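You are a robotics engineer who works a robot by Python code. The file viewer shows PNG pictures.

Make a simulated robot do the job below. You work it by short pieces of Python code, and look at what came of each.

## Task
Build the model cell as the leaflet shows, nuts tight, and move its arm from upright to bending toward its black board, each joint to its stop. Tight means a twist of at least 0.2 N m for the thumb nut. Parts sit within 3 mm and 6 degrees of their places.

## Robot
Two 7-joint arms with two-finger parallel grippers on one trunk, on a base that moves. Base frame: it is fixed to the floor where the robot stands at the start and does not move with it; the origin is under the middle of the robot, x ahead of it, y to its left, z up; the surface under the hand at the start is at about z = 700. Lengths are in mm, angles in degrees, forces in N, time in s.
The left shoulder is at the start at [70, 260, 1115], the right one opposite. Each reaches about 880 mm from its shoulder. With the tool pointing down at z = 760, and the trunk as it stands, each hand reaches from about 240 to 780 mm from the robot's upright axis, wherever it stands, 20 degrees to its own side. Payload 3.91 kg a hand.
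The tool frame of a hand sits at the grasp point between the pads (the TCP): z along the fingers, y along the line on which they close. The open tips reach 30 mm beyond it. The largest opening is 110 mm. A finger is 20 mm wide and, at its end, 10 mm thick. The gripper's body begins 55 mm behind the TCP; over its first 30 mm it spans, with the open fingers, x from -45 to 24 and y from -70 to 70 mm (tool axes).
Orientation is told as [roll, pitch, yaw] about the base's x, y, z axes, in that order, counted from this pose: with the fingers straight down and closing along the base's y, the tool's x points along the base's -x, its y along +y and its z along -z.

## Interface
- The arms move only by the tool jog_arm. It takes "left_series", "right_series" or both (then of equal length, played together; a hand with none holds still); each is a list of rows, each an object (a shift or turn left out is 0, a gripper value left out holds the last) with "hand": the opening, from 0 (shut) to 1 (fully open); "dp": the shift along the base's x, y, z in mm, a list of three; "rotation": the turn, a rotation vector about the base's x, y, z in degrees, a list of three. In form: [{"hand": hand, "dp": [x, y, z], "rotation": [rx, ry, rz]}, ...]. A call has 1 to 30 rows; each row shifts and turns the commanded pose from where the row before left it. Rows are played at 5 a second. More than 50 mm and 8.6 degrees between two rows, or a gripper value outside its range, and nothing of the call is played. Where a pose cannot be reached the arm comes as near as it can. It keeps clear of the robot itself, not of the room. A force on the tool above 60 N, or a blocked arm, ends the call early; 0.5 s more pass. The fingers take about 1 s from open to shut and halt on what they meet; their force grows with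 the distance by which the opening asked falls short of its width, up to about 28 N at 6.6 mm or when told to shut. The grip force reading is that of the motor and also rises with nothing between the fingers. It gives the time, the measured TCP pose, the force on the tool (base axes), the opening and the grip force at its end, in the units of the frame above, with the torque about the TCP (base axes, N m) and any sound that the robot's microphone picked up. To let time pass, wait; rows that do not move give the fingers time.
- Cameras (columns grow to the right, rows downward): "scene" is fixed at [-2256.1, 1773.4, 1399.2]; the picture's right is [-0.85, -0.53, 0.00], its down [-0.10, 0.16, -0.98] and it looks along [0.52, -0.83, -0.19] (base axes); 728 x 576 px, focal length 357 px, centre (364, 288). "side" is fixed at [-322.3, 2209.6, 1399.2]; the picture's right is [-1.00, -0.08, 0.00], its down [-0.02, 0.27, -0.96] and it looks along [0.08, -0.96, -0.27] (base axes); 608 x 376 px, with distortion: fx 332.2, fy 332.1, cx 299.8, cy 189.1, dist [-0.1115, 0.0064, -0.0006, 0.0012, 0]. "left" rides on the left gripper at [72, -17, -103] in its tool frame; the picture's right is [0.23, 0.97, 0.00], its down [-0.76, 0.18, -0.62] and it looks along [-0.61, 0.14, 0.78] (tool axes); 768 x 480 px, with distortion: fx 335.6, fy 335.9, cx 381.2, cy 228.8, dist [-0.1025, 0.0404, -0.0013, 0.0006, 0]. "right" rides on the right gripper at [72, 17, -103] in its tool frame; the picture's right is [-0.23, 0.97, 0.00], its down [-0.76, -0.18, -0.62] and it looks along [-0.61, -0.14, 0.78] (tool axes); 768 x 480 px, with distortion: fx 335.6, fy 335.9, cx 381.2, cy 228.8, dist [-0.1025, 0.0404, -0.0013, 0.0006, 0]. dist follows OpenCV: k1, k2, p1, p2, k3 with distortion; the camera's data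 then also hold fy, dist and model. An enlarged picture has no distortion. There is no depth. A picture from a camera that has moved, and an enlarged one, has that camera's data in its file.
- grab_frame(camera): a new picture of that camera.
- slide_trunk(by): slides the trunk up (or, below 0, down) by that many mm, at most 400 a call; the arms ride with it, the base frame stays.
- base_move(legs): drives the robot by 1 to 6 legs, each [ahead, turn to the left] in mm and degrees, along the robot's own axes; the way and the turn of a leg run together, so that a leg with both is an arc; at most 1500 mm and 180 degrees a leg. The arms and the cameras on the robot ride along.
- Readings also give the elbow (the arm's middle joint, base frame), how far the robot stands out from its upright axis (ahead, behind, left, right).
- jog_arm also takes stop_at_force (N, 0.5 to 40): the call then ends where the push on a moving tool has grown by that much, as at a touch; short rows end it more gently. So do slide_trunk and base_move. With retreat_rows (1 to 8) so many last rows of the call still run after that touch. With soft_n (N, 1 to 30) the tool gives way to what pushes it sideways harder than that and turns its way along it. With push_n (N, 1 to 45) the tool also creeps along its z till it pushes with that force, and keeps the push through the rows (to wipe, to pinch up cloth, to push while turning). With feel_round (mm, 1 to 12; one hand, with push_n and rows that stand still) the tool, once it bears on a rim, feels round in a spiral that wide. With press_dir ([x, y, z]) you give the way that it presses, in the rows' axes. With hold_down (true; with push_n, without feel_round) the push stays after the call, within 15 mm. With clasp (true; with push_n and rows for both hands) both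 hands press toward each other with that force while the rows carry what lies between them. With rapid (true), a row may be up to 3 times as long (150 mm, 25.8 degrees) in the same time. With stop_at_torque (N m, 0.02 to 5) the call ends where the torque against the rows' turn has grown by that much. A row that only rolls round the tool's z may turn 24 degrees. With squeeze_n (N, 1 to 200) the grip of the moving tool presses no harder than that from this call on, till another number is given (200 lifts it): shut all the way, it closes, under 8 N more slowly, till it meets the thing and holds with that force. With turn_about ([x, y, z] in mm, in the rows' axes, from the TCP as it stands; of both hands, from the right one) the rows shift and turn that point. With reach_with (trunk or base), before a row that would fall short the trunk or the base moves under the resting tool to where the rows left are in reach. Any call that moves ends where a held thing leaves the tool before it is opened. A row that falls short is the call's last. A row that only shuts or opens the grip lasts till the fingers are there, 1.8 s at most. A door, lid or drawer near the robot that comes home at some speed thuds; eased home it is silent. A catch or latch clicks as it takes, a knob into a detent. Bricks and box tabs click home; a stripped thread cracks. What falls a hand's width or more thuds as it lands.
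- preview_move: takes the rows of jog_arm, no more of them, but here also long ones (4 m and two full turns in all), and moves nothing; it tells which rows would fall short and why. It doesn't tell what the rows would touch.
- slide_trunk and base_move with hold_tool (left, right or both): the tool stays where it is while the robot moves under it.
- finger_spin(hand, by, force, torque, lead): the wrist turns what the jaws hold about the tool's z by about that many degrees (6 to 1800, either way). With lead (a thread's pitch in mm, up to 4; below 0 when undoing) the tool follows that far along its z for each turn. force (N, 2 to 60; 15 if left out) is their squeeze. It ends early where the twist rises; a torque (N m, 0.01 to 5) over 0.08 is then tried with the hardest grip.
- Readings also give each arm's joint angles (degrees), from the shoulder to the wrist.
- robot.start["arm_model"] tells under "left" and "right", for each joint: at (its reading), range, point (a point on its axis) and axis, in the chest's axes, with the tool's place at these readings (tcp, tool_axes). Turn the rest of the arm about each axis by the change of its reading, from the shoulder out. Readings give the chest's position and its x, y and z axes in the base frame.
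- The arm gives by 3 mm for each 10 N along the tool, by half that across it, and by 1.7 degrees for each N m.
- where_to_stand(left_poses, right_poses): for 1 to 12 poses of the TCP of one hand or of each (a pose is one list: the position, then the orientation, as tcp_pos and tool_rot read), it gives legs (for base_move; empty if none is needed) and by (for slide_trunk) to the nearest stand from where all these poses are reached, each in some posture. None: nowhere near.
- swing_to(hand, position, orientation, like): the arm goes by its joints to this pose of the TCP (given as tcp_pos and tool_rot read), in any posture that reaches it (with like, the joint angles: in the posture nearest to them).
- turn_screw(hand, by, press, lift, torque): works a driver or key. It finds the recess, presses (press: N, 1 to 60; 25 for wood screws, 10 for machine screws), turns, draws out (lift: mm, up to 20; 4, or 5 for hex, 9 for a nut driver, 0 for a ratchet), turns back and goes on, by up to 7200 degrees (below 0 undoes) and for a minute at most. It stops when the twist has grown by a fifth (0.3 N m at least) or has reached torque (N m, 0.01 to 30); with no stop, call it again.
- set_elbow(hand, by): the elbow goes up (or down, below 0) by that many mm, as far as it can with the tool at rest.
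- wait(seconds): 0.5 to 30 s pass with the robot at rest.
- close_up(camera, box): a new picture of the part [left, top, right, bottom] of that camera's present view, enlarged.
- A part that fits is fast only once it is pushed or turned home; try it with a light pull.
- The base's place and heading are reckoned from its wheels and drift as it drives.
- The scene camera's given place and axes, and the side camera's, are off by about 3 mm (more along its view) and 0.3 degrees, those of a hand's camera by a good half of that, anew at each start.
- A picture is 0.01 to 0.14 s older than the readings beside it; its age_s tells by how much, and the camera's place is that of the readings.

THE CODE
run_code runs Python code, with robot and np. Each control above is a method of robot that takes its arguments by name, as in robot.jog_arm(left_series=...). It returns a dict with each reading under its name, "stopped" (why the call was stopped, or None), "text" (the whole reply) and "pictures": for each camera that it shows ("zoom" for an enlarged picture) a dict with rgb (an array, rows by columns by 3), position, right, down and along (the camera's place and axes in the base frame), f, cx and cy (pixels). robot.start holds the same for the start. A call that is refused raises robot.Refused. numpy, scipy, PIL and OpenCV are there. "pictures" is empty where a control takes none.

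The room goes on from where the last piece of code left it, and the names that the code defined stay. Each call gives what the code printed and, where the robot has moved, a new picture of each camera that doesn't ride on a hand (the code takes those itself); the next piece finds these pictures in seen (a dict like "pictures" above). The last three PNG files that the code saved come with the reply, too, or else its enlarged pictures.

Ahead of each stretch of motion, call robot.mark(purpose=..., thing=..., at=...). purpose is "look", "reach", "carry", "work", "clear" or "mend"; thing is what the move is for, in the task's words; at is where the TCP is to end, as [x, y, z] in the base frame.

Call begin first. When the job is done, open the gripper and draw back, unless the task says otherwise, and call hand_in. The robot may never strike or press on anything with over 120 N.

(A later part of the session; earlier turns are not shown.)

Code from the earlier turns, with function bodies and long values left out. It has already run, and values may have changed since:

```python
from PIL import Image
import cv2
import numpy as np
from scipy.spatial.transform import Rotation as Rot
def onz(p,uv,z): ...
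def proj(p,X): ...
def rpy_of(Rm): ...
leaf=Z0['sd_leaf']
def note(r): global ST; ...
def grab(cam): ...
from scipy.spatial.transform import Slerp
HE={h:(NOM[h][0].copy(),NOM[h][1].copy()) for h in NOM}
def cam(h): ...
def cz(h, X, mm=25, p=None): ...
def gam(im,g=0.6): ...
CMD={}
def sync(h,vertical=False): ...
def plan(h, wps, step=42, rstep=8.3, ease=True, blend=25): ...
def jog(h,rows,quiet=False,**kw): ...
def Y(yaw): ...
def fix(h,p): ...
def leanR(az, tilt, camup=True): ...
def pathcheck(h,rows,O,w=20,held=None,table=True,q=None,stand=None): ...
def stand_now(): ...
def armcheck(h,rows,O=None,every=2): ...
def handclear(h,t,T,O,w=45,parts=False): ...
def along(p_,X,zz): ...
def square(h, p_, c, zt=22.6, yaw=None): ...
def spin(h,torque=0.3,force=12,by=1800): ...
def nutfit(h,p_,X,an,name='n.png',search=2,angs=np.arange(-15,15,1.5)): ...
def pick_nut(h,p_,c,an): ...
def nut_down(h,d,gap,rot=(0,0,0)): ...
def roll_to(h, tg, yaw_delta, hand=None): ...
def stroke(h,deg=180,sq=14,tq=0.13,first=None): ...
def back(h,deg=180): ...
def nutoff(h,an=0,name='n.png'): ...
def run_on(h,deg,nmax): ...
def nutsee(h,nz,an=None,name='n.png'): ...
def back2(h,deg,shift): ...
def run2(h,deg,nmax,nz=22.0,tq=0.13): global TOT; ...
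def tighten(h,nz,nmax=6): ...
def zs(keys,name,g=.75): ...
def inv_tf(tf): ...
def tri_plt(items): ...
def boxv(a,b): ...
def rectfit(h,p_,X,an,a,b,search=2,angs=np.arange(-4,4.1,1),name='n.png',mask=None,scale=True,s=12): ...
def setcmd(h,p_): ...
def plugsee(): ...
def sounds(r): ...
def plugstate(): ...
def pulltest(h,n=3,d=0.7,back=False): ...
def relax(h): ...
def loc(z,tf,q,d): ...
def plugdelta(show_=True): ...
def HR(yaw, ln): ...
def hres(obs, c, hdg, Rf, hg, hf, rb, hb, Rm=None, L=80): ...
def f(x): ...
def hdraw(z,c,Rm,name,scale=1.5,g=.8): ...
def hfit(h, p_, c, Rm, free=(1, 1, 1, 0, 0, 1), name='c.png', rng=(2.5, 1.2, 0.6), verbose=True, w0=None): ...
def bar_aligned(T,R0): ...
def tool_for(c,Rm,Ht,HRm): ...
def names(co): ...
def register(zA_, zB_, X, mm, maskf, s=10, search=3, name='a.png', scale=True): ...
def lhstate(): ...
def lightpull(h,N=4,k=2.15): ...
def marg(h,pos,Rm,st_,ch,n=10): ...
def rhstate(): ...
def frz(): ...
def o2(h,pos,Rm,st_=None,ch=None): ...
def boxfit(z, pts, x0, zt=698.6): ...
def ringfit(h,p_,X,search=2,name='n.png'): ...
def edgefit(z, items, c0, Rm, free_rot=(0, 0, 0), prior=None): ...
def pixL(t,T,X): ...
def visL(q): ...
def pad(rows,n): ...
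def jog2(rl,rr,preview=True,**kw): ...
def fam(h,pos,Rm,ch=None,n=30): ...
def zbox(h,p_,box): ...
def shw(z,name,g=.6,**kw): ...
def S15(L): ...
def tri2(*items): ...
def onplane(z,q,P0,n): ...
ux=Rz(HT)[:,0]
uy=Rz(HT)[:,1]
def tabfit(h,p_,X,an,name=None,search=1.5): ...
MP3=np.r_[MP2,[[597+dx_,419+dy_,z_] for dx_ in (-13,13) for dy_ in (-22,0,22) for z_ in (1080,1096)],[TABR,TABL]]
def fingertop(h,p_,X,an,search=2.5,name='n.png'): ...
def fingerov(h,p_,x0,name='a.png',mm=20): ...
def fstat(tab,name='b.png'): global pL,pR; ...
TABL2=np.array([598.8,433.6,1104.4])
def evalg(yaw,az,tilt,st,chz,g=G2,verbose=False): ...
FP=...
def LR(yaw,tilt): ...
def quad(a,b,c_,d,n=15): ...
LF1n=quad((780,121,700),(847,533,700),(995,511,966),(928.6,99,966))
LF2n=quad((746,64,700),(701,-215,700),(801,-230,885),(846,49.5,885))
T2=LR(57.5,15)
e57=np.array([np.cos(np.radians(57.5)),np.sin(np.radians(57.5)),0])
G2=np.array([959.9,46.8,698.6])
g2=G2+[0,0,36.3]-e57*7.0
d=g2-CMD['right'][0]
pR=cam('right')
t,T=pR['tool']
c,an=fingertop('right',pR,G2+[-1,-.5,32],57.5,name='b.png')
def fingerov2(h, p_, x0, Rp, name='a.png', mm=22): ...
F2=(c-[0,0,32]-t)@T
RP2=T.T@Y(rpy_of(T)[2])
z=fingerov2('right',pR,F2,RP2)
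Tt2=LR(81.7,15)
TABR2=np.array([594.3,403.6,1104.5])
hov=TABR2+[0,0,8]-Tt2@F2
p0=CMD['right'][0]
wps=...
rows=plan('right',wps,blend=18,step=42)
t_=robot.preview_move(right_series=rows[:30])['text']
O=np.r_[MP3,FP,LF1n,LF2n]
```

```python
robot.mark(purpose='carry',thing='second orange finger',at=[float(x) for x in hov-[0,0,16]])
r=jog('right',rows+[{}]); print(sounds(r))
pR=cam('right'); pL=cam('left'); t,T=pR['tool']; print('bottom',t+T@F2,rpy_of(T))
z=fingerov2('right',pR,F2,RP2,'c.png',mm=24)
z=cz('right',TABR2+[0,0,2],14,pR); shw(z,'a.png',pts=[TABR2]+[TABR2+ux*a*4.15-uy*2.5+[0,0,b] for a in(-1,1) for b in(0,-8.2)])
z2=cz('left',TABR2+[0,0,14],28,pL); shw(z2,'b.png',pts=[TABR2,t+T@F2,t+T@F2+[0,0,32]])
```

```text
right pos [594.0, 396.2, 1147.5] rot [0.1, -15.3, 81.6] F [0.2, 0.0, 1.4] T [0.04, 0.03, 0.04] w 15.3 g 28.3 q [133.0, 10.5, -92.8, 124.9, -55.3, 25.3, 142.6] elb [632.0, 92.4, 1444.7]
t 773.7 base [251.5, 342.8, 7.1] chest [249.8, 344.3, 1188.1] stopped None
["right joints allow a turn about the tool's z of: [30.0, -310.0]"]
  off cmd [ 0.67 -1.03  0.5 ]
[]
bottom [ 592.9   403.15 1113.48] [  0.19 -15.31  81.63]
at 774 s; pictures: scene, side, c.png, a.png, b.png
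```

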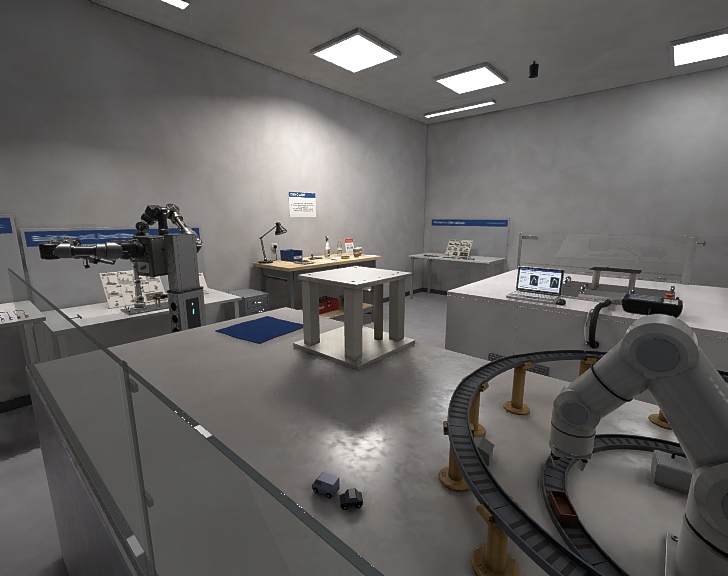

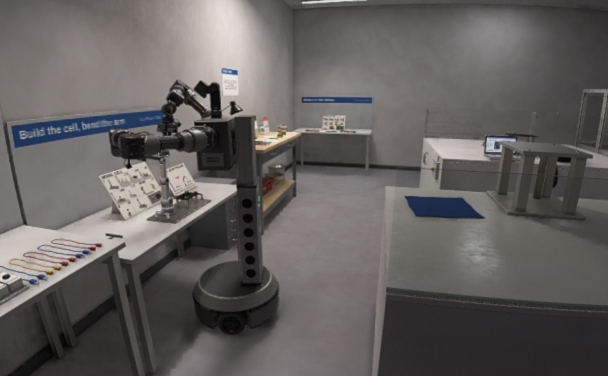

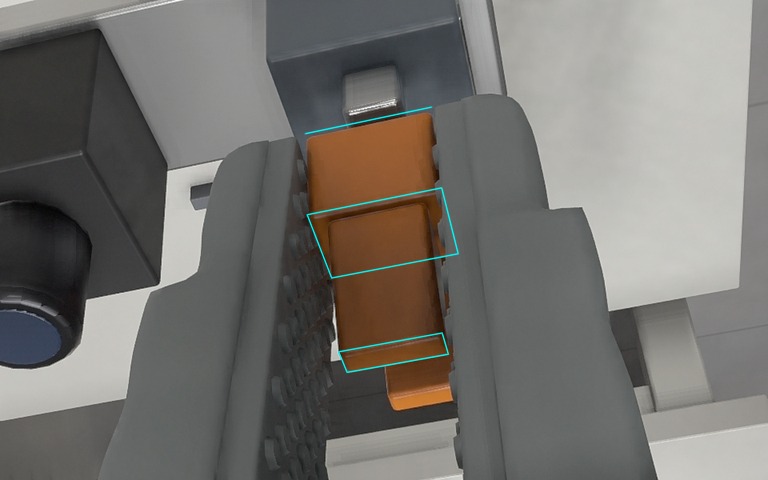

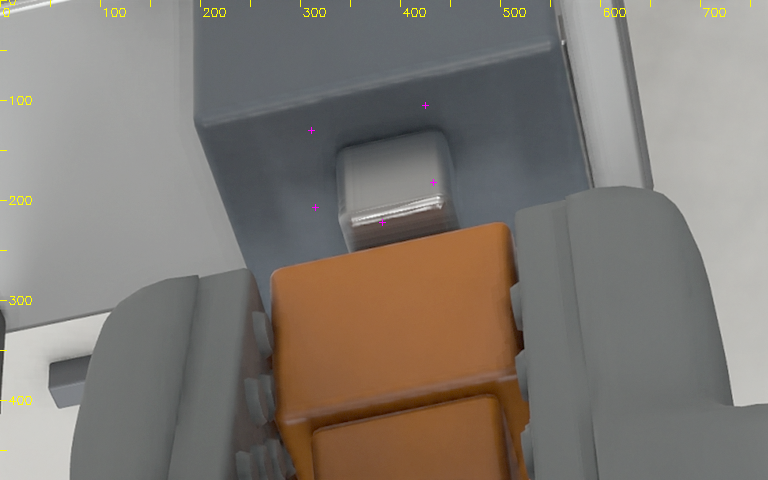

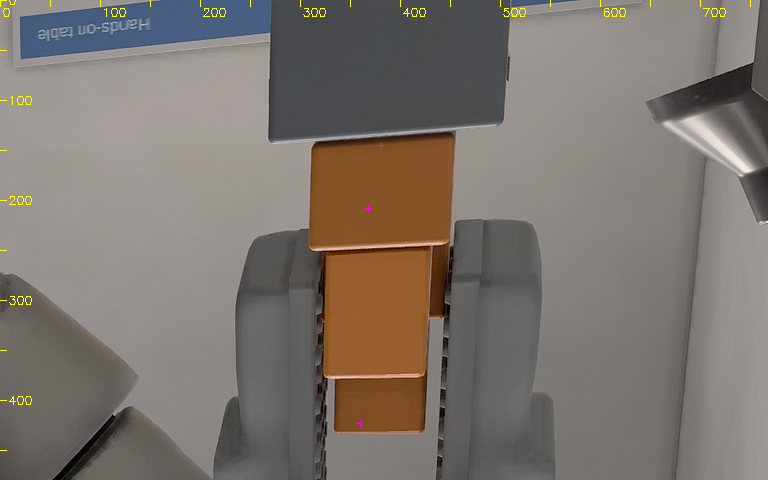

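```python
def f2stat():
    global pR,pL
    pR=cam('right'); pL=cam('left'); t,T=pR['tool']
    z2=cz('left',np.array([596.5,420,1132.]),16,pL); shw(z2,'b.png',g=.8)
    z=cz('right',TABR2+[0,0,2],12,pR); shw(z,'a.png')
    return z,z2
zr=cz('right',TABR2+[0,0,2],14,pR); zl=cz('left',TABR2+[0,0,14],28,pL)
# left viewer: near top edges
f1n=TABL2+uy*1.95; f2n=TABR2+uy*1.95
a=onplane(zl,(374.5,377),f1n,uy); b=onplane(zl,(380,432),f2n,uy); print('f1 top',a,'f2 top',b,'diff',b-a,'along ux',(b-a)@ux)
# right: tab base near edge centre, body top near edge
t,T=pR['tool']; bot=t+T@F2
for zt in (1096.3,1097.3,1095.3):
    tb=onz(zr,(392,139),zt)+uy*2.5; e1=onz(zr,(198,126),zt); e2=onz(zr,(556,42),zt); print(zt,'tab',tb,'bottom-tab',(bot-tb)@ux,(bot-tb)@uy,bot[2]-zt-8.2,'body edge len',np.linalg.norm(e2-e1),'mid',(e1+e2)/2)
```

```text
f1 top [ 600.4   435.34 1131.05] f2 top [ 596.03  405.32 1146.29] diff [ -4.36 -30.02  15.24] along ux 0.017604960266159854
1096.3 tab [ 593.4   406.01 1096.3 ] bottom-tab -0.07872139679340714 -2.907523250909771 8.977641724031901 body edge len 25.63102441596499 mid [ 592.44  398.69 1096.3 ]
1097.3 tab [ 593.16  405.24 1097.3 ] bottom-tab 0.04594066164027385 -2.1124665159508296 7.977641724031901 body edge len 25.43340657136501 mid [ 592.21  397.96 1097.3 ]
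1095.3 tab [ 593.64  406.78 1095.3 ] bottom-tab -0.2033834552272007 -3.702579985868729 9.977641724031901 body edge len 25.828642260564752 mid [ 592.68  399.42 1095.3 ]
at 774 s; pictures: 1336_zoom.png, 1337_zoom.png
```

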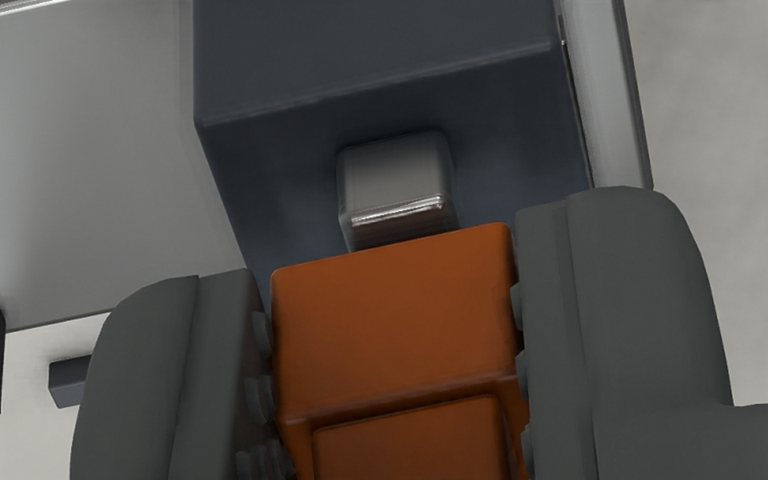

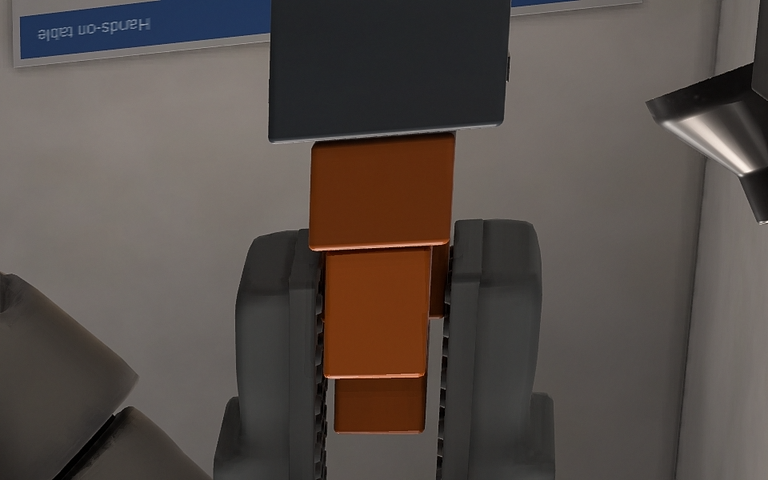

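```python
fix('right',pR)
d=uy*1.4
r=jog('right',[{'dp':[float(d[0]),float(d[1]),-2.5]},{'dp':[0,0,-2.0]},{}])
zr,zl=f2stat()
```

```text
right pos [594.7, 398.7, 1142.1] rot [0.1, -15.2, 81.7] F [1.1, -0.7, -0.6] T [-0.01, 0.01, 0.02] w 15.3 g 27.7 q [132.5, 10.1, -93.1, 125.0, -55.3, 24.5, 142.6] elb [632.2, 94.7, 1442.5]
t 774.5 base [251.5, 342.8, 7.1] chest [250.1, 344.8, 1188.1] stopped None
["right joints allow a turn about the tool's z of: [30.0, -310.0]"]
  off cmd [ 2.49  0.73 -1.34]
at 775 s; pictures: scene, side, b.png, a.png
```

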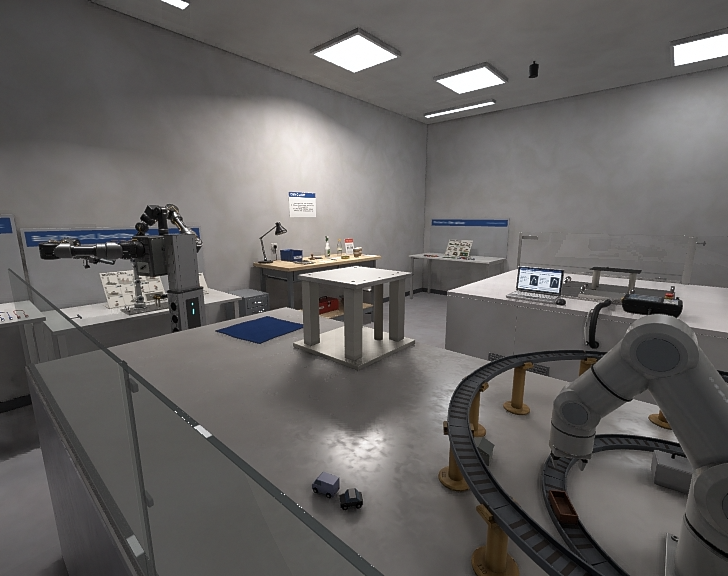

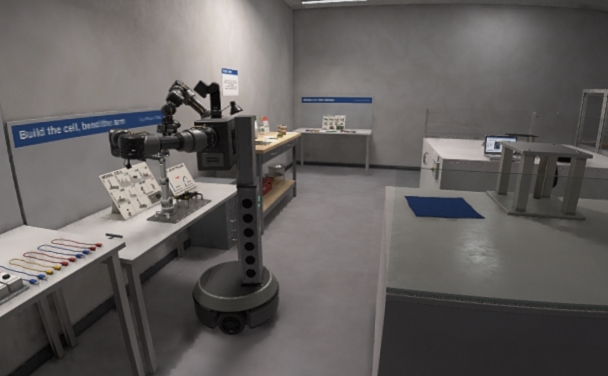

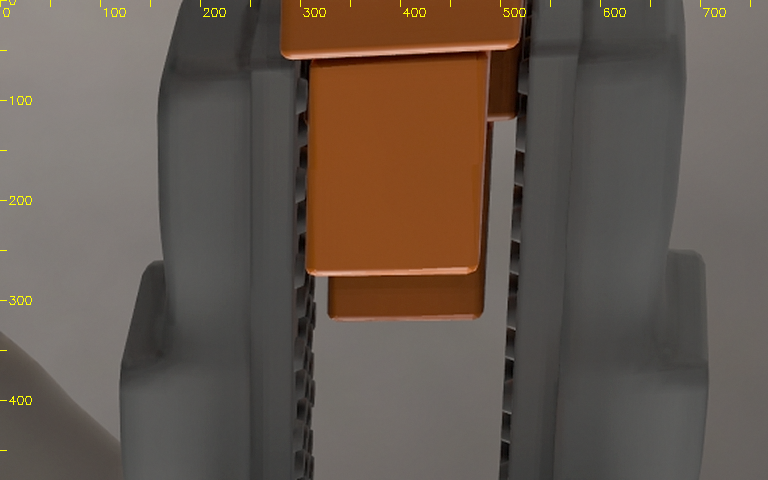

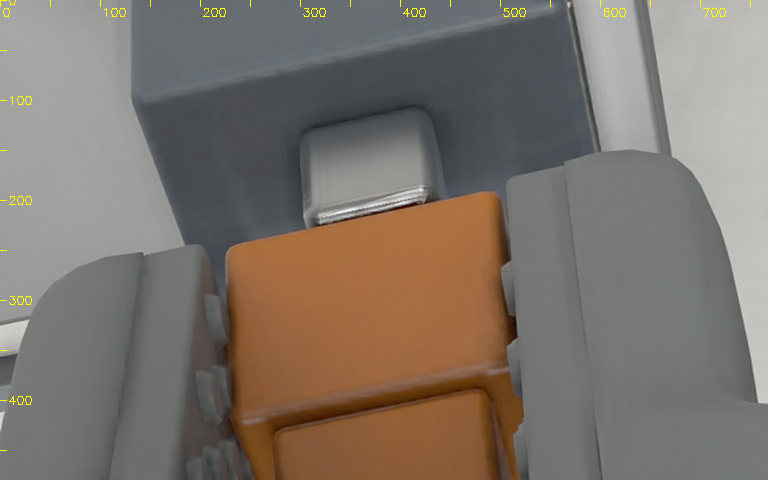

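```python
a=onplane(zl,(393,274),f1n,uy); b=onplane(zl,(406,320),f2n,uy); print('diff',b-a,'along ux',(b-a)@ux)
t,T=pR['tool']; bot=t+T@F2; zt=bot[2]-(b-a)[2]
tb=onz(zr,(366,117),zt)+uy*2.5; print(zt,'bottom-tab',(bot-tb)@ux,(bot-tb)@uy,bot[2]-zt-8.2)
```

```text
diff [ -4.24 -30.04  11.  ] along ux 0.1410561226076099
1097.41506031683 bottom-tab 0.3408307700302493 0.4758149806953015 2.8039908337196273
at 775 s; pictures: none, as the robot has not moved
```

```python
robot.mark(purpose='work',thing='second orange finger',at=[593.5,397.5,1131])
r=jog('right',[{'dp':[-0.2,-0.2,-1.5]}]+[{'dp':[0,0,-1.5]}]*7+[{'dp':[0,0,-.8]}]*4,stop_at_force=4.5); print(sounds(r))
zr,zl=f2stat()
```

```text
right pos [594.7, 398.1, 1132.5] rot [0.0, -15.1, 81.7] F [0.8, -2.0, -1.9] T [-0.11, -0.01, 0.01] w 15.3 g 27.8 q [131.5, 9.7, -93.6, 126.0, -55.4, 22.8, 143.1] elb [638.9, 96.5, 1435.4]
t 777.1 base [251.5, 342.8, 7.1] chest [250.2, 344.4, 1188.0] stopped stopped in row 10 (right hand): the force on the tool changed by as much as was asked; the commanded pose now lies on the row's line, as far along as the tool got
["right joints allow a turn about the tool's z of: [30.0, -310.0]", 'heard: snap', "stopped in row 10 (right hand): the force on the tool changed by as much as was asked; the commanded pose now lies on the row's line, as far along as the tool got"]
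  off cmd [2.69 0.33 4.26]
['heard: snap']
at 777 s; pictures: scene, side, b.png, a.png
```

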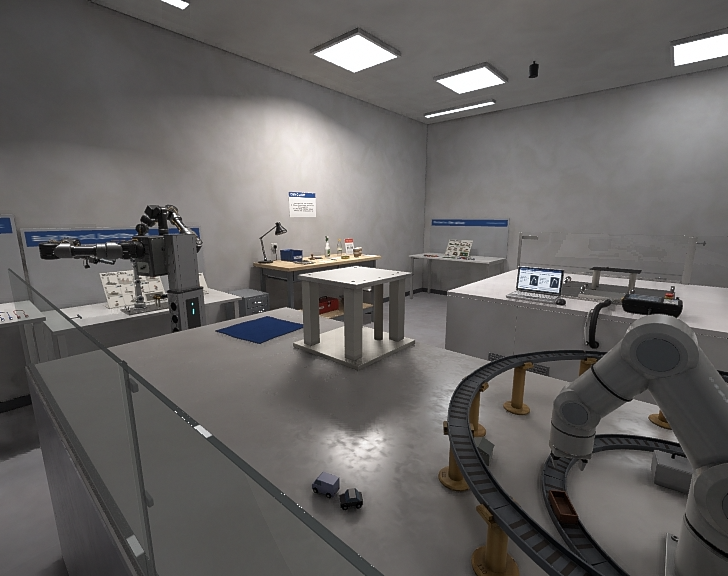

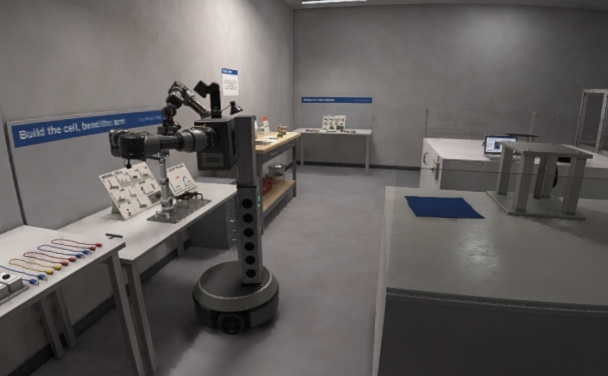

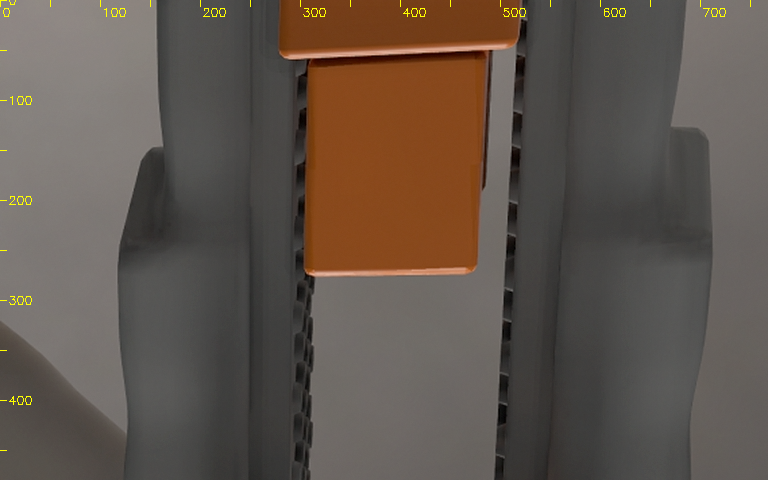

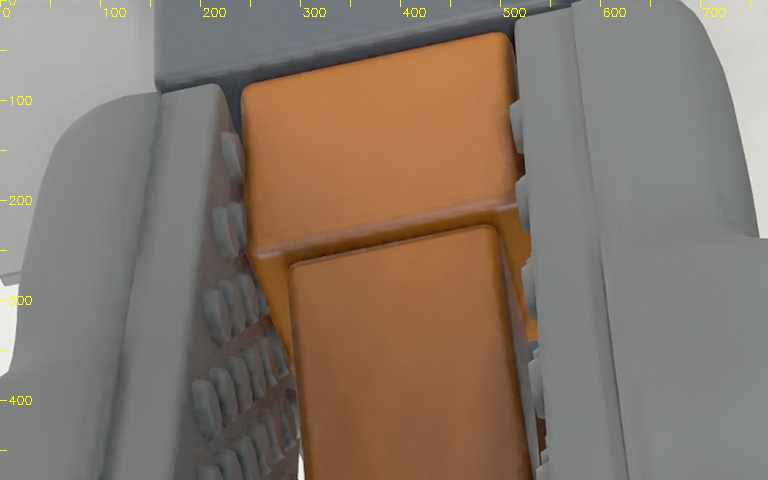

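```python
r=robot.wait(seconds=0.7); note(r); print(r.get('right_mean force'),sounds(r))
a=onplane(zl,(392,274),f1n,uy); b=onplane(zl,(412,189),f2n,uy); print('diff',b-a)
```

```text
[-0.82, -3.3, -2.06] []
diff [ -4.15 -30.05  -0.54]
at 778 s; pictures: scene, side
```

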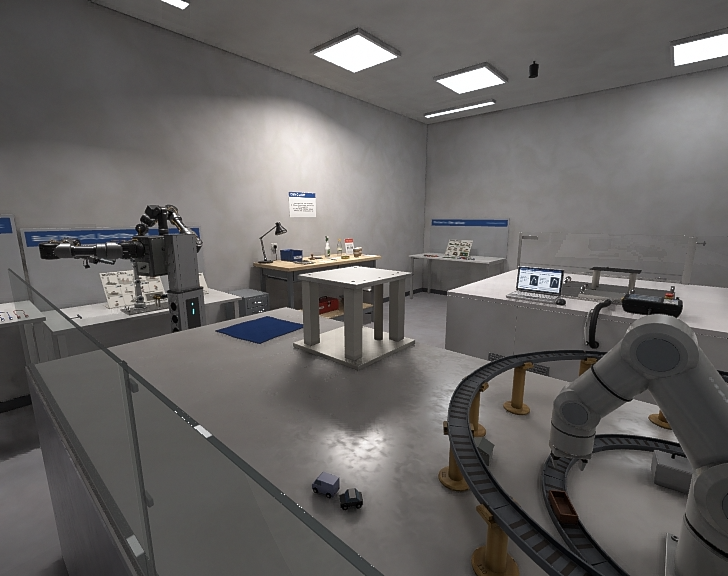

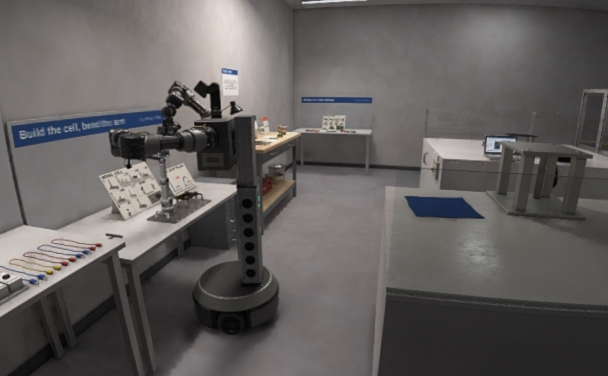

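```python
robot.mark(purpose='clear',thing='second orange finger',at=[593.5,397,1131])
r=jog('right',[{'hand':29/110,'dp':[0,-0.4,-0.5]},{},{}]); print(sounds(r))
pR=cam('right'); pL=cam('left')
Image.fromarray(gam(pL['rgb'],.8)[::-1,::-1]).save('a.png')
z=cz('left',[625,413,1040],75,pL); Image.fromarray(gam(z['rgb'],.8)[::-1,::-1]).save('b.png')
z=cz('right',[594,410,1110],30,pR); shw(z,'c.png',g=.8)
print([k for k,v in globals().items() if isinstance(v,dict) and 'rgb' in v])
```

```text
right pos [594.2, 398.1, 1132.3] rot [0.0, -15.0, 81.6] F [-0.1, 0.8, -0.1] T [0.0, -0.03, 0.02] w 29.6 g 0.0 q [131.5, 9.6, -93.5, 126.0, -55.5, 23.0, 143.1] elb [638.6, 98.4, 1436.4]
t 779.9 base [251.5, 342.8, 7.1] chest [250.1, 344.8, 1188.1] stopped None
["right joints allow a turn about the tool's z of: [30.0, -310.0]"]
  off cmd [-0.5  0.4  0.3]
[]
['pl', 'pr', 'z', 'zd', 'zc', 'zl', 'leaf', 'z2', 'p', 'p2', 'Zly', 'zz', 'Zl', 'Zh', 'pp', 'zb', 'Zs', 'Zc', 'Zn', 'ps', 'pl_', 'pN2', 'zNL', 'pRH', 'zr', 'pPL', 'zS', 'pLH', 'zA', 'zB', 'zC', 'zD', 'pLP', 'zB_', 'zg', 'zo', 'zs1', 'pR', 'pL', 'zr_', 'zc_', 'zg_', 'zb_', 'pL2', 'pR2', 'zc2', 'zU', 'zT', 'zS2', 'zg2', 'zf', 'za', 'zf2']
at 780 s; pictures: scene, side, a.png, b.png, c.png
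```

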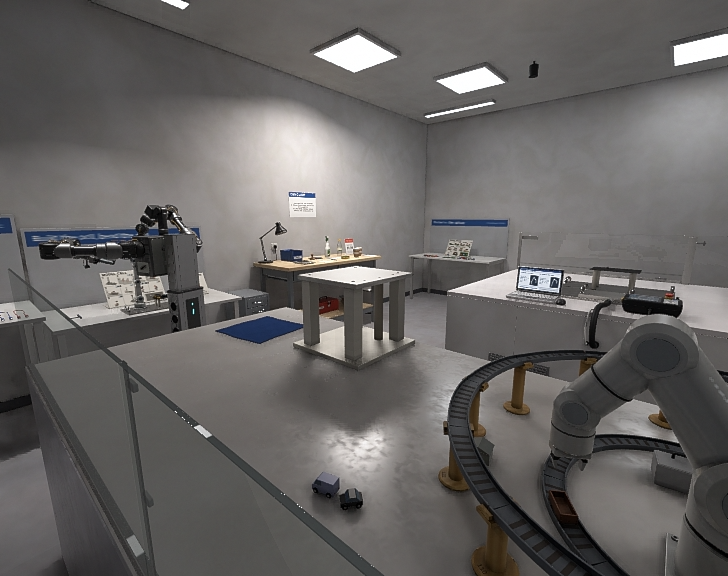

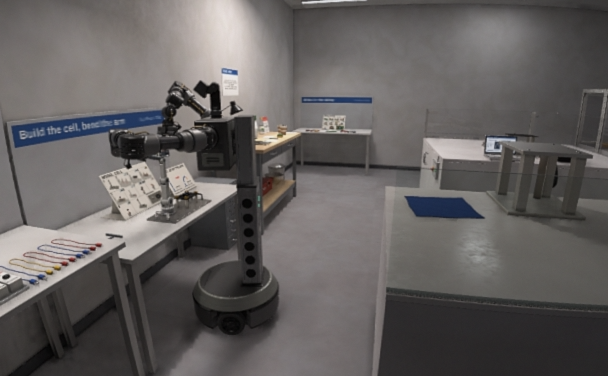

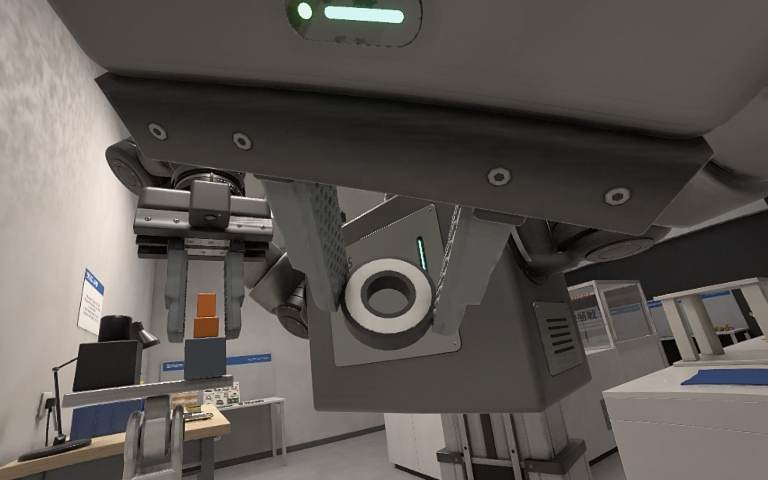

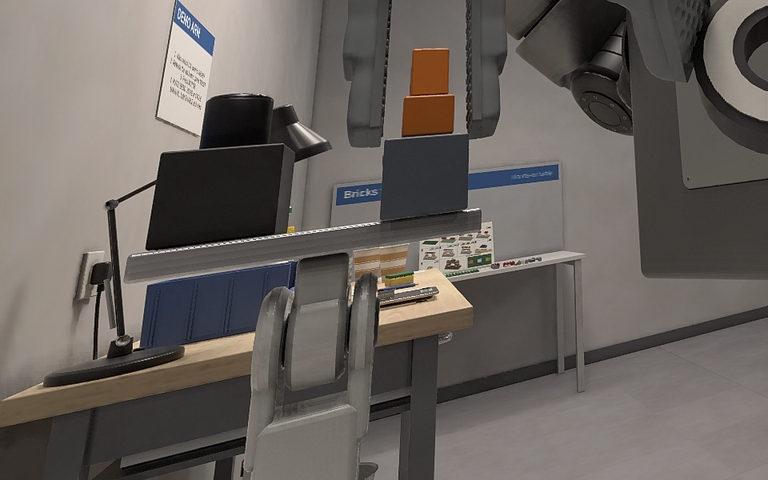

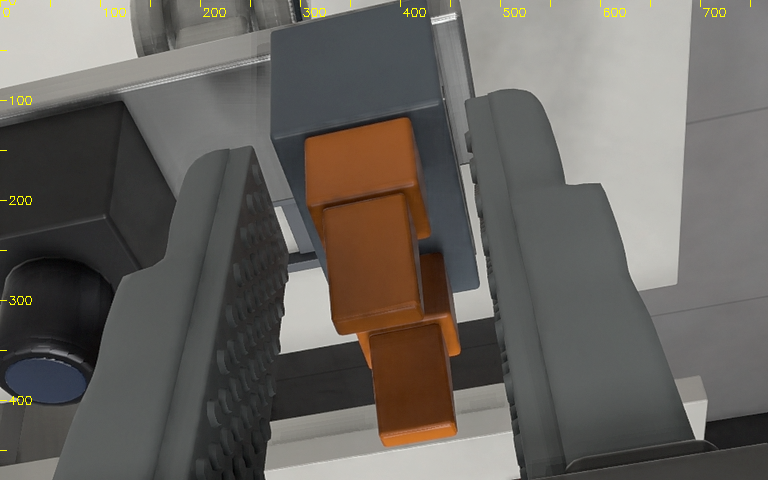

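```python
names=[k for k,v in globals().items() if isinstance(v,dict) and 'rgb' in v and k not in('v',)]
W_,H_=256,160; n=len(names); cols=6; rws=(n+cols-1)//cols
sheet=np.zeros((rws*H_,cols*W_,3),np.uint8)
for i,k in enumerate(names):
    im=cv2.resize(gam(globals()[k]['rgb'],.8),(W_,H_),interpolation=cv2.INTER_AREA); cv2.putText(im,k,(3,18),0,.6,(255,255,0),2); sheet[i//cols*H_:(i//cols+1)*H_,i%cols*W_:(i%cols+1)*W_]=im
Image.fromarray(sheet).save('a.png')
import os; print([f for f in os.listdir('.') if not f[0].isdigit()][:80])
```

```text
['now.json', '.link', 'm2.png', 'm0.png', '.new', 'a.png', '.mark', 'c.png', 'z0.png', '.shown', 'z1.png', 'n.png', 'm1.png', 'l0.png', 'printed.txt', 'pics', 'z2.png', 'r0.png', 'o.png', 'm.png', 'b.png']
at 780 s; pictures: a.png
```

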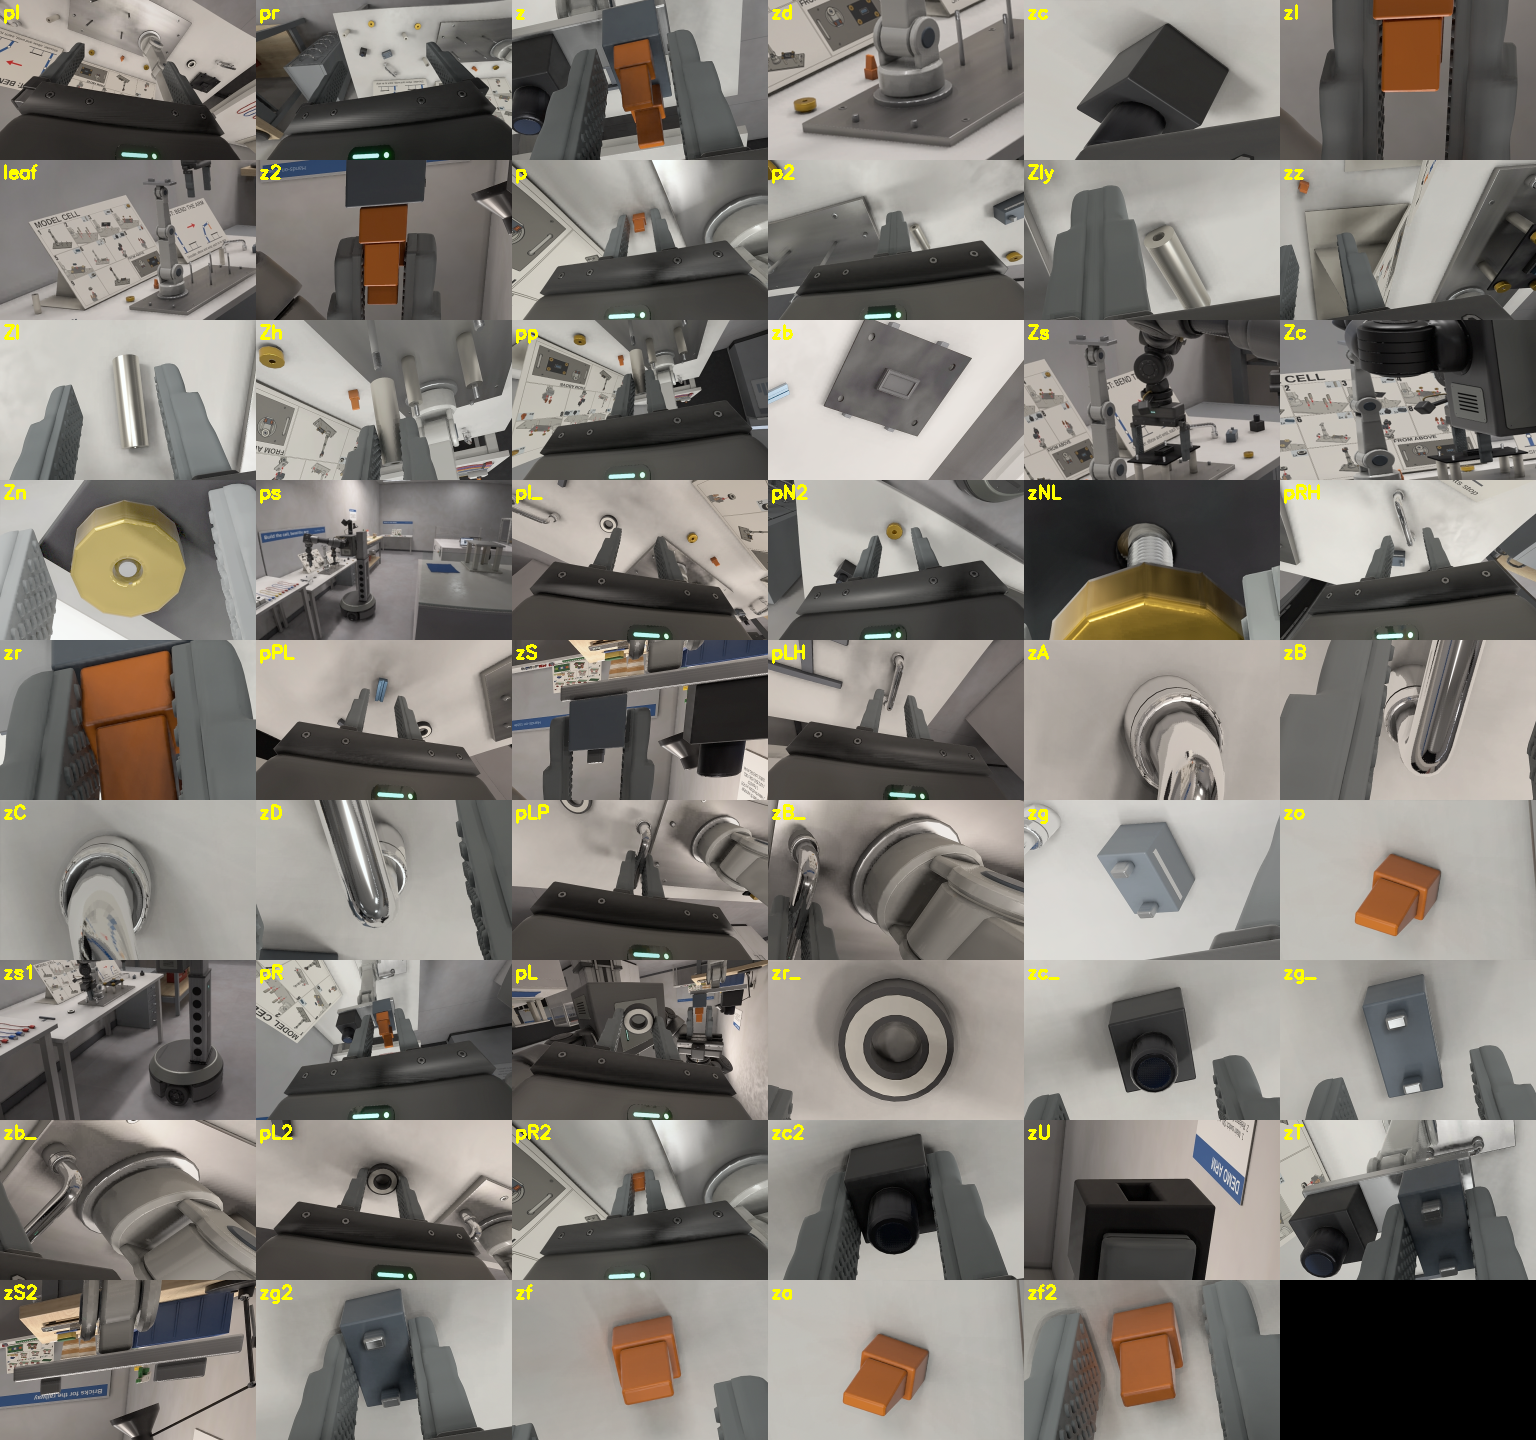

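```python
Image.fromarray(cv2.resize(gam(leaf['rgb'],.8),None,fx=1.6,fy=1.6,interpolation=cv2.INTER_CUBIC)).save('a.png')
ps=grab('side'); u,v=proj(ps,np.array([772,-80,790.])); print(u,v)
z=robot.close_up(camera='side',box=[int(u-32),int(v-20),int(u+32),int(v+20)])['pictures']['zoom']; Image.fromarray(gam(z['rgb'],.8)).save('b.png')
u,v=proj(ps,np.array([625,413,930.])); z=robot.close_up(camera='side',box=[int(u-55),int(v-42),int(u+55),int(v+42)])['pictures']['zoom']; Image.fromarray(gam(z['rgb'],.7)).save('c.png')
```

```text
178.43067136770713 180.82595986697953
at 780 s; pictures: a.png, b.png, c.png
```

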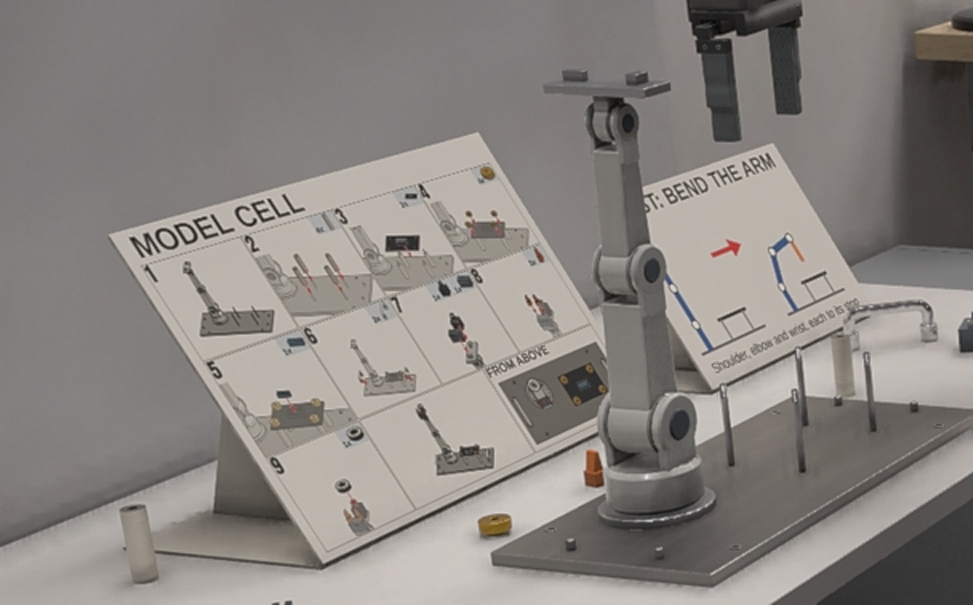

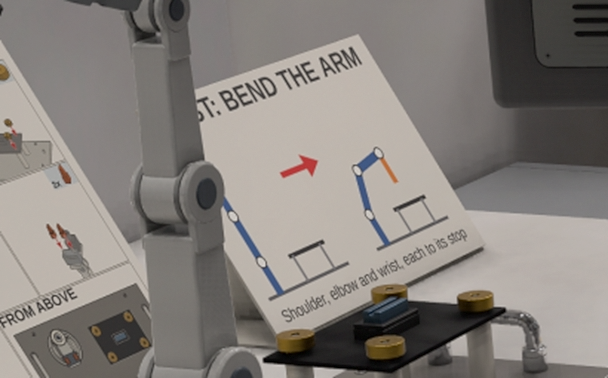

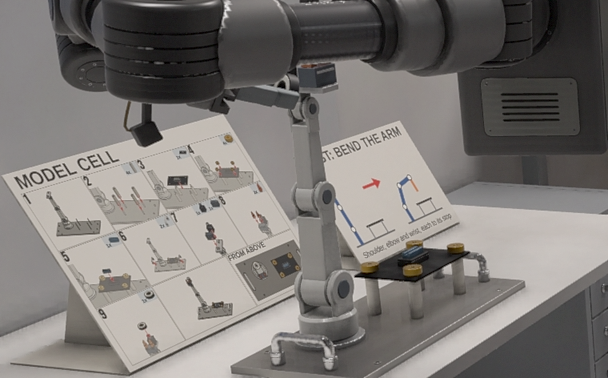

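```python
pR=cam('right'); pL=cam('left'); print(pR['tool'][0],rpy_of(pR['tool'][1]),pL['tool'][0],rpy_of(pL['tool'][1]))
print({k:ST[k] for k in ST if 'joint' in k or 'elbow' in k or 'stands' in k})
z=cz('left',[625,413,1040],75,pL); 
C0=np.array([625,413,0.])
def P_(px): 
    q=onplane(z,(767-px[0],479-px[1]),C0+uy*17,uy); return round((q-C0)@ux,1),round(q[2],1)
def P0_(px,off=0): 
    q=onplane(z,(767-px[0],479-px[1]),C0+uy*off,uy); return round((q-C0)@ux,1),round(q[2],1)
for nm,px,off in [('plate far top',(128,256),17),('plate far bot',(127,282),17),('plate near top',(482,209),17),('plate near bot',(481,229),17),('neck top L',(297,258),12),('neck top R',(349,253),12),('cheek far top',(280,287),0),('cheek near top',(369,273),0),('cheek far outer',(253,350),0),('cheek near outer',(376,330),0),('forearm top',(305,420),13)]:
    print(nm,P0_(px,off))
```

```text
[ 592.47  397.79 1130.9 ] [  0.13 -14.86  81.73] [ 568.74  603.04 1105.46] [  43.92  -61.07 -173.03]
{'left_joint angles': [93.9, 59.7, -86.8, 117.5, -52.5, 68.4, 24.8], 'left_elbow': [461.6, 947.3, 1204.2], 'right_joint angles': [131.5, 9.6, -93.5, 126.0, -55.5, 23.0, 143.1], 'right_elbow': [638.6, 98.4, 1436.4], "right joints allow a turn about the tool's z of": [30.0, -310.0], 'stands out': [531.0, 284.0, 641.0, 362.0]}
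plate far top (np.float64(45.6), np.float64(1072.6))
plate far bot (np.float64(44.9), np.float64(1065.7))
plate near top (np.float64(-46.0), np.float64(1072.6))
plate near bot (np.float64(-45.7), np.float64(1066.0))
neck top L (np.float64(6.9), np.float64(1065.3))
neck top R (np.float64(-6.9), np.float64(1064.5))
cheek far top (np.float64(11.8), np.float64(1057.0))
cheek near top (np.float64(-12.6), np.float64(1056.8))
cheek far outer (np.float64(17.0), np.float64(1040.0))
cheek near outer (np.float64(-15.6), np.float64(1038.6))
forearm top (np.float64(1.0), np.float64(1019.6))
at 780 s; pictures: 1363_zoom.png
```

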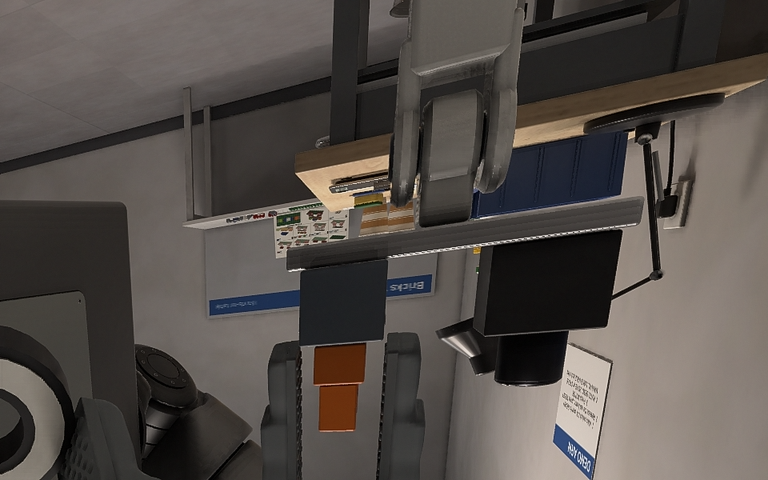

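```python
sync('right'); fix('right',pR); sync('left'); fix('left',pL)
FP2=FP-uy*30.2
MP4=np.r_[MP3,FP,FP2]
st,chz=stand_now()
LENS=np.array([651,410.5,1116.5])
for pos,ln in [([640,200,1150],55),([660,200,1150],55),([660,180,1160],50),([680,200,1160],55),([640,220,1170],45)]:
    Tv=LR(81.7,ln); pos=np.array(pos,float); c_,M_=HE['right']; cp=pos+Tv@c_; d=(LENS-cp)@Tv@M_.T
    print(pos,ln,'cam',cp.round(0),'px',round(381+335*d[0]/d[2]),round(229+335*d[1]/d[2]),fam('right',pos,Tv))
# wrist phase poses (guess)
for pos,ln in [([596,213,925],-10),([597,212,905],35),([598,210,886],80)]:
    print(pos,ln,fam('right',pos,LR(81.7,ln)),o2('right',pos,LR(81.7,ln),st,chz))
Tr=Y(171.7); print('left rotation',np.degrees(Rot.from_matrix(Tr@CMD['left'][1].T).magnitude()),fam('left',[651,410,1159],Tr),o2('left',[651,410,1159],Tr,st,chz))
# left push poses: closing along x, lean toward +y
for up in (True,False):
  for pos,ln in [([629,455,995],60),([620,380,985],45),([606,295,955],15)]:
    Tp=leanR(81.7,ln,up); print(up,pos,ln,o2('left',pos,Tp,st,chz),fam('left',pos,Tp))
```

```text
[ 640.  200. 1150.] 55 cam [ 606.   80. 1149.] px 423 171 none
[ 660.  200. 1150.] 55 cam [ 626.   80. 1149.] px 444 167 [ 93.  69. -62. 141. -50.  19.] [ 154.   62. -146.  140.  -15.   17.]
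[ 660.  180. 1160.] 50 cam [ 626.   60. 1169.] px 447 178 [ 89.  67. -49. 139. -62.  25.] [ 159.   62. -146.  139.  -21.   23.]
[ 680.  200. 1160.] 55 cam [ 646.   80. 1159.] px 463 152 [ 83.  64. -47. 137. -60.  21.] [ 153.   60. -145.  136.  -14.   19.]
[ 640.  220. 1170.] 45 cam [ 606.  102. 1190.] px 423 185 [ 99.  57. -53. 143. -66.  23.] [ 161.   50. -146.  141.  -15.   19.]
[596, 213, 925] -10 [ 100.   16. -103.  142.  -83.    6.] [ 129.   -5. -146.  140.  -30.    0.] q7 140..135 q2 16..-5 q4 142..140 elbow [ 726.   66. 1244.] cl 102..102
[597, 212, 905] 35 none none
[598, 210, 886] 80 [  61.   68. -124.  130.   20.   13.] [  75.   62. -145.  130.   32.   13.] q7 41..41 q2 68..62 q4 130..130 elbow [ 531. -226. 1093.] cl 199..199
left rotation 80.00372411848029 [127.   5. -89. 105. -83.  36.] [ 137.    4. -104.  108.  -64.   42.] q7 -2..1 q2 5..4 q4 105..107 elbow [ 589.  649. 1416.] cl 167..167
True [629, 455, 995] 60 q7 -114..-112 q2 37..45 q4 124..124 elbow [ 530.  854. 1026.] cl 97..97 [ 55.  37. -47. 124. -67.  15.] [ 78.  45. -84. 124. -38.  18.]
True [620, 380, 985] 45 q7 -99..-96 q2 23..27 q4 125..126 elbow [ 610.  774. 1071.] cl 0..0 [ 68.  23. -61. 125. -73.   1.] [ 107.   23. -119.  126.  -18.    5.]
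True [606, 295, 955] 15 q7 -79..-68 q2 -6..-12 q4 111..115 elbow [ 666.  590. 1182.] cl 17..17 [ 88.  -6. -83. 111. -83.  -2.] [ 122.  -12. -121.  115.  -29.    9.]
False [629, 455, 995] 60 q7 65..71 q2 32..43 q4 123..125 elbow [531. 826. 991.] cl 97..97 [ 48.  30. -33. 123. -81.  14.] [ 106.   39. -129.  125.   -3.   19.]
False [620, 380, 985] 45 q7 81..87 q2 22..17 q4 125..126 elbow [ 609.  770. 1063.] cl 0..0 [ 67.  22. -60. 125. -75.   1.] [ 116.   17. -134.  126.   -2.    5.]
False [606, 295, 955] 15 q7 101..107 q2 -6..-7 q4 111..114 elbow [ 666.  590. 1184.] cl 17..17 [ 88.  -6. -83. 111. -83.  -2.] [ 109.   -7. -106.  114.  -51.    6.]
at 780 s; pictures: none, as the robot has not moved
```

```python
def pxof(h,pos,Tv,X):
    c_,M_=HE[h]; cp=np.array(pos,float)+Tv@c_; d=(np.array(X,float)-cp)@Tv@M_.T; return round(381+335*d[0]/d[2]),round(229+335*d[1]/d[2])
for pos,yaw,ln in [([590,-40,1130],81.7,48),([590,-40,1130],75,48),([560,-60,1120],75,50),([600,-20,1130],81.7,50)]:
    Tv=LR(yaw,ln); print(pos,yaw,ln,'cam',(pos+Tv@HE['right'][0]).round(0),[pxof('right',pos,Tv,X) for X in (LENS,[600,230,900],[600,230,815],[625,413,791])],fam('right',pos,Tv))
for pos,ln in [([629,457,975],80),([620,390,975],55),([608,300,955],-10),([630,205,960],0),([630,205,930],-15),([630,198,912],-30)]:
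    Tp=leanR(81.7,ln,True); print(pos,ln,o2('left',pos,Tp,st,chz)[:60],fam('left',pos,Tp))
```

```text
[590, -40, 1130] 81.7 48 cam [ 556. -159. 1144.] [(424, 230), (408, 43), (396, -23), (406, 46)] [101. 103. -66. 128. -76.  52.] [120. 102. -80. 128. -83.  52.]
[590, -40, 1130] 75 48 cam [ 542. -155. 1144.] [(455, 225), (434, 33), (421, -34), (436, 36)] [109. 105. -70. 131. -76.  49.] [128. 104. -83. 131. -83.  49.]
[560, -60, 1120] 75 50 cam [ 512. -175. 1129.] [(440, 224), (415, 48), (403, -18), (422, 42)] [108. 112. -70. 131. -78.  53.] [118. 111. -75. 131. -83.  53.]
[600, -20, 1130] 81.7 50 cam [ 566. -140. 1139.] [(426, 220), (411, 18), (398, -55), (407, 25)] [106. 102. -72. 130. -71.  51.] [ 146.  101. -102.  130.  -83.   50.]
[629, 457, 975] 80 q7 -129..-122 q2 37..48 q4 116..118 elbow [471. 846. 953.] c [ 35.  34. -34. 116. -64.  24.] [ 66.  48. -88. 118. -19.  29.]
[620, 390, 975] 55 q7 -109..-106 q2 27..34 q4 124..125 elbow [ 571.  798. 1019. [ 58.  27. -54. 124. -69.   3.] [ 87.  33. -99. 125. -30.   6.]
[608, 300, 955] -10 q7 -76..-76 q2 -22..-22 q4 99..99 elbow [ 634.  483. 1276.]  [106. -22. -99.  99. -83.  15.] [106. -22. -99.  99. -83.  15.]
[630, 205, 960] 0 none none
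[630, 205, 930] -15 none none
[630, 198, 912] -30 none none
at 780 s; pictures: none, as the robot has not moved
```

```python
for dz in (0,60,110):
    print('trunk +',dz,[round(marg('right',np.array(pos,float),LR(81.7,ln),st,chz+dz)) for pos,ln in [([596,213,1000],-5),([596,213,925],-10),([597,205,915],12),([597,205,905],35),([597,208,893],58),([598,210,886],80),([630,205,955],0),([630,198,912],25)]],
       [round(marg('left',np.array(pos,float),leanR(81.7,ln,True),st,chz+dz)) for pos,ln in [([629,457,975],75),([620,390,975],55),([612,340,975],30),([608,310,955],10)]])
Tv=LR(81.7,50); pv=np.array([665,140,1150.]); print(pxof('right',pv,Tv,LENS),fam('right',pv,Tv))
p0=CMD['right'][0]
rr=plan('right',[(p0-uy*6+[0,0,22],None),(p0-uy*55+[0,0,40],None),([640,230,1175],LR(81.7,35)),(pv,Tv)],blend=14)
rr[2]['hand']=70/110
RB=np.array([-0.38,0.28,34.5]); hovL=LENS+[0,0,9]-Tr@RB; print(hovL)
rl=plan('left',[([590,570,1150],Slerp([0,1],Rot.from_matrix([CMD['left'][1],Tr]))(0.35).as_matrix()),(hovL+uy*45+[0,0,22],Tr),(hovL,Tr)],blend=18)
print(len(rr),len(rl)); rl=[{}]*3+rl
n=max(len(rl),len(rr)); print(robot.preview_move(left_series=pad(rl,n),right_series=pad(rr,n))['text'])
pathcheck('right',rr,MP4,w=29); pathcheck('left',rl,MP4,w=42,held=(np.array([0,0,28.]),np.array([0,0,28.1]),21)); armcheck('left',rl,np.r_[MP4,LF1n])
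```

```text
trunk + 0 [-1, -4, -1, -1, -4, 6, -4, -7] [18, 12, 14, 14]
trunk + 60 [-7, 0, -6, -5, 4, 18, -1, -1] [24, 17, 17, 13]
trunk + 110 [-4, 5, -1, 2, 13, 25, 3, 4] [31, 22, 20, 10]
(457, 190) [ 88.  75. -52. 137. -60.  30.] [ 161.   70. -146.  136.  -30.   28.]
[ 651.42  410.72 1160.  ]
9 12
every row is in reach
clearance along path [7, 27, 58, 86, 117, 150, 176, 203, 217]
clearance along path [119, 119, 119, 115, 106, 98, 90, 74, 58, 45, 34, 33, 34, 5, -4]
arm clearance ['230..230', '230..230', '213..213', '196..196', '171..171', '157..157', '154..154', '132..132']
at 780 s; pictures: scene, side
```

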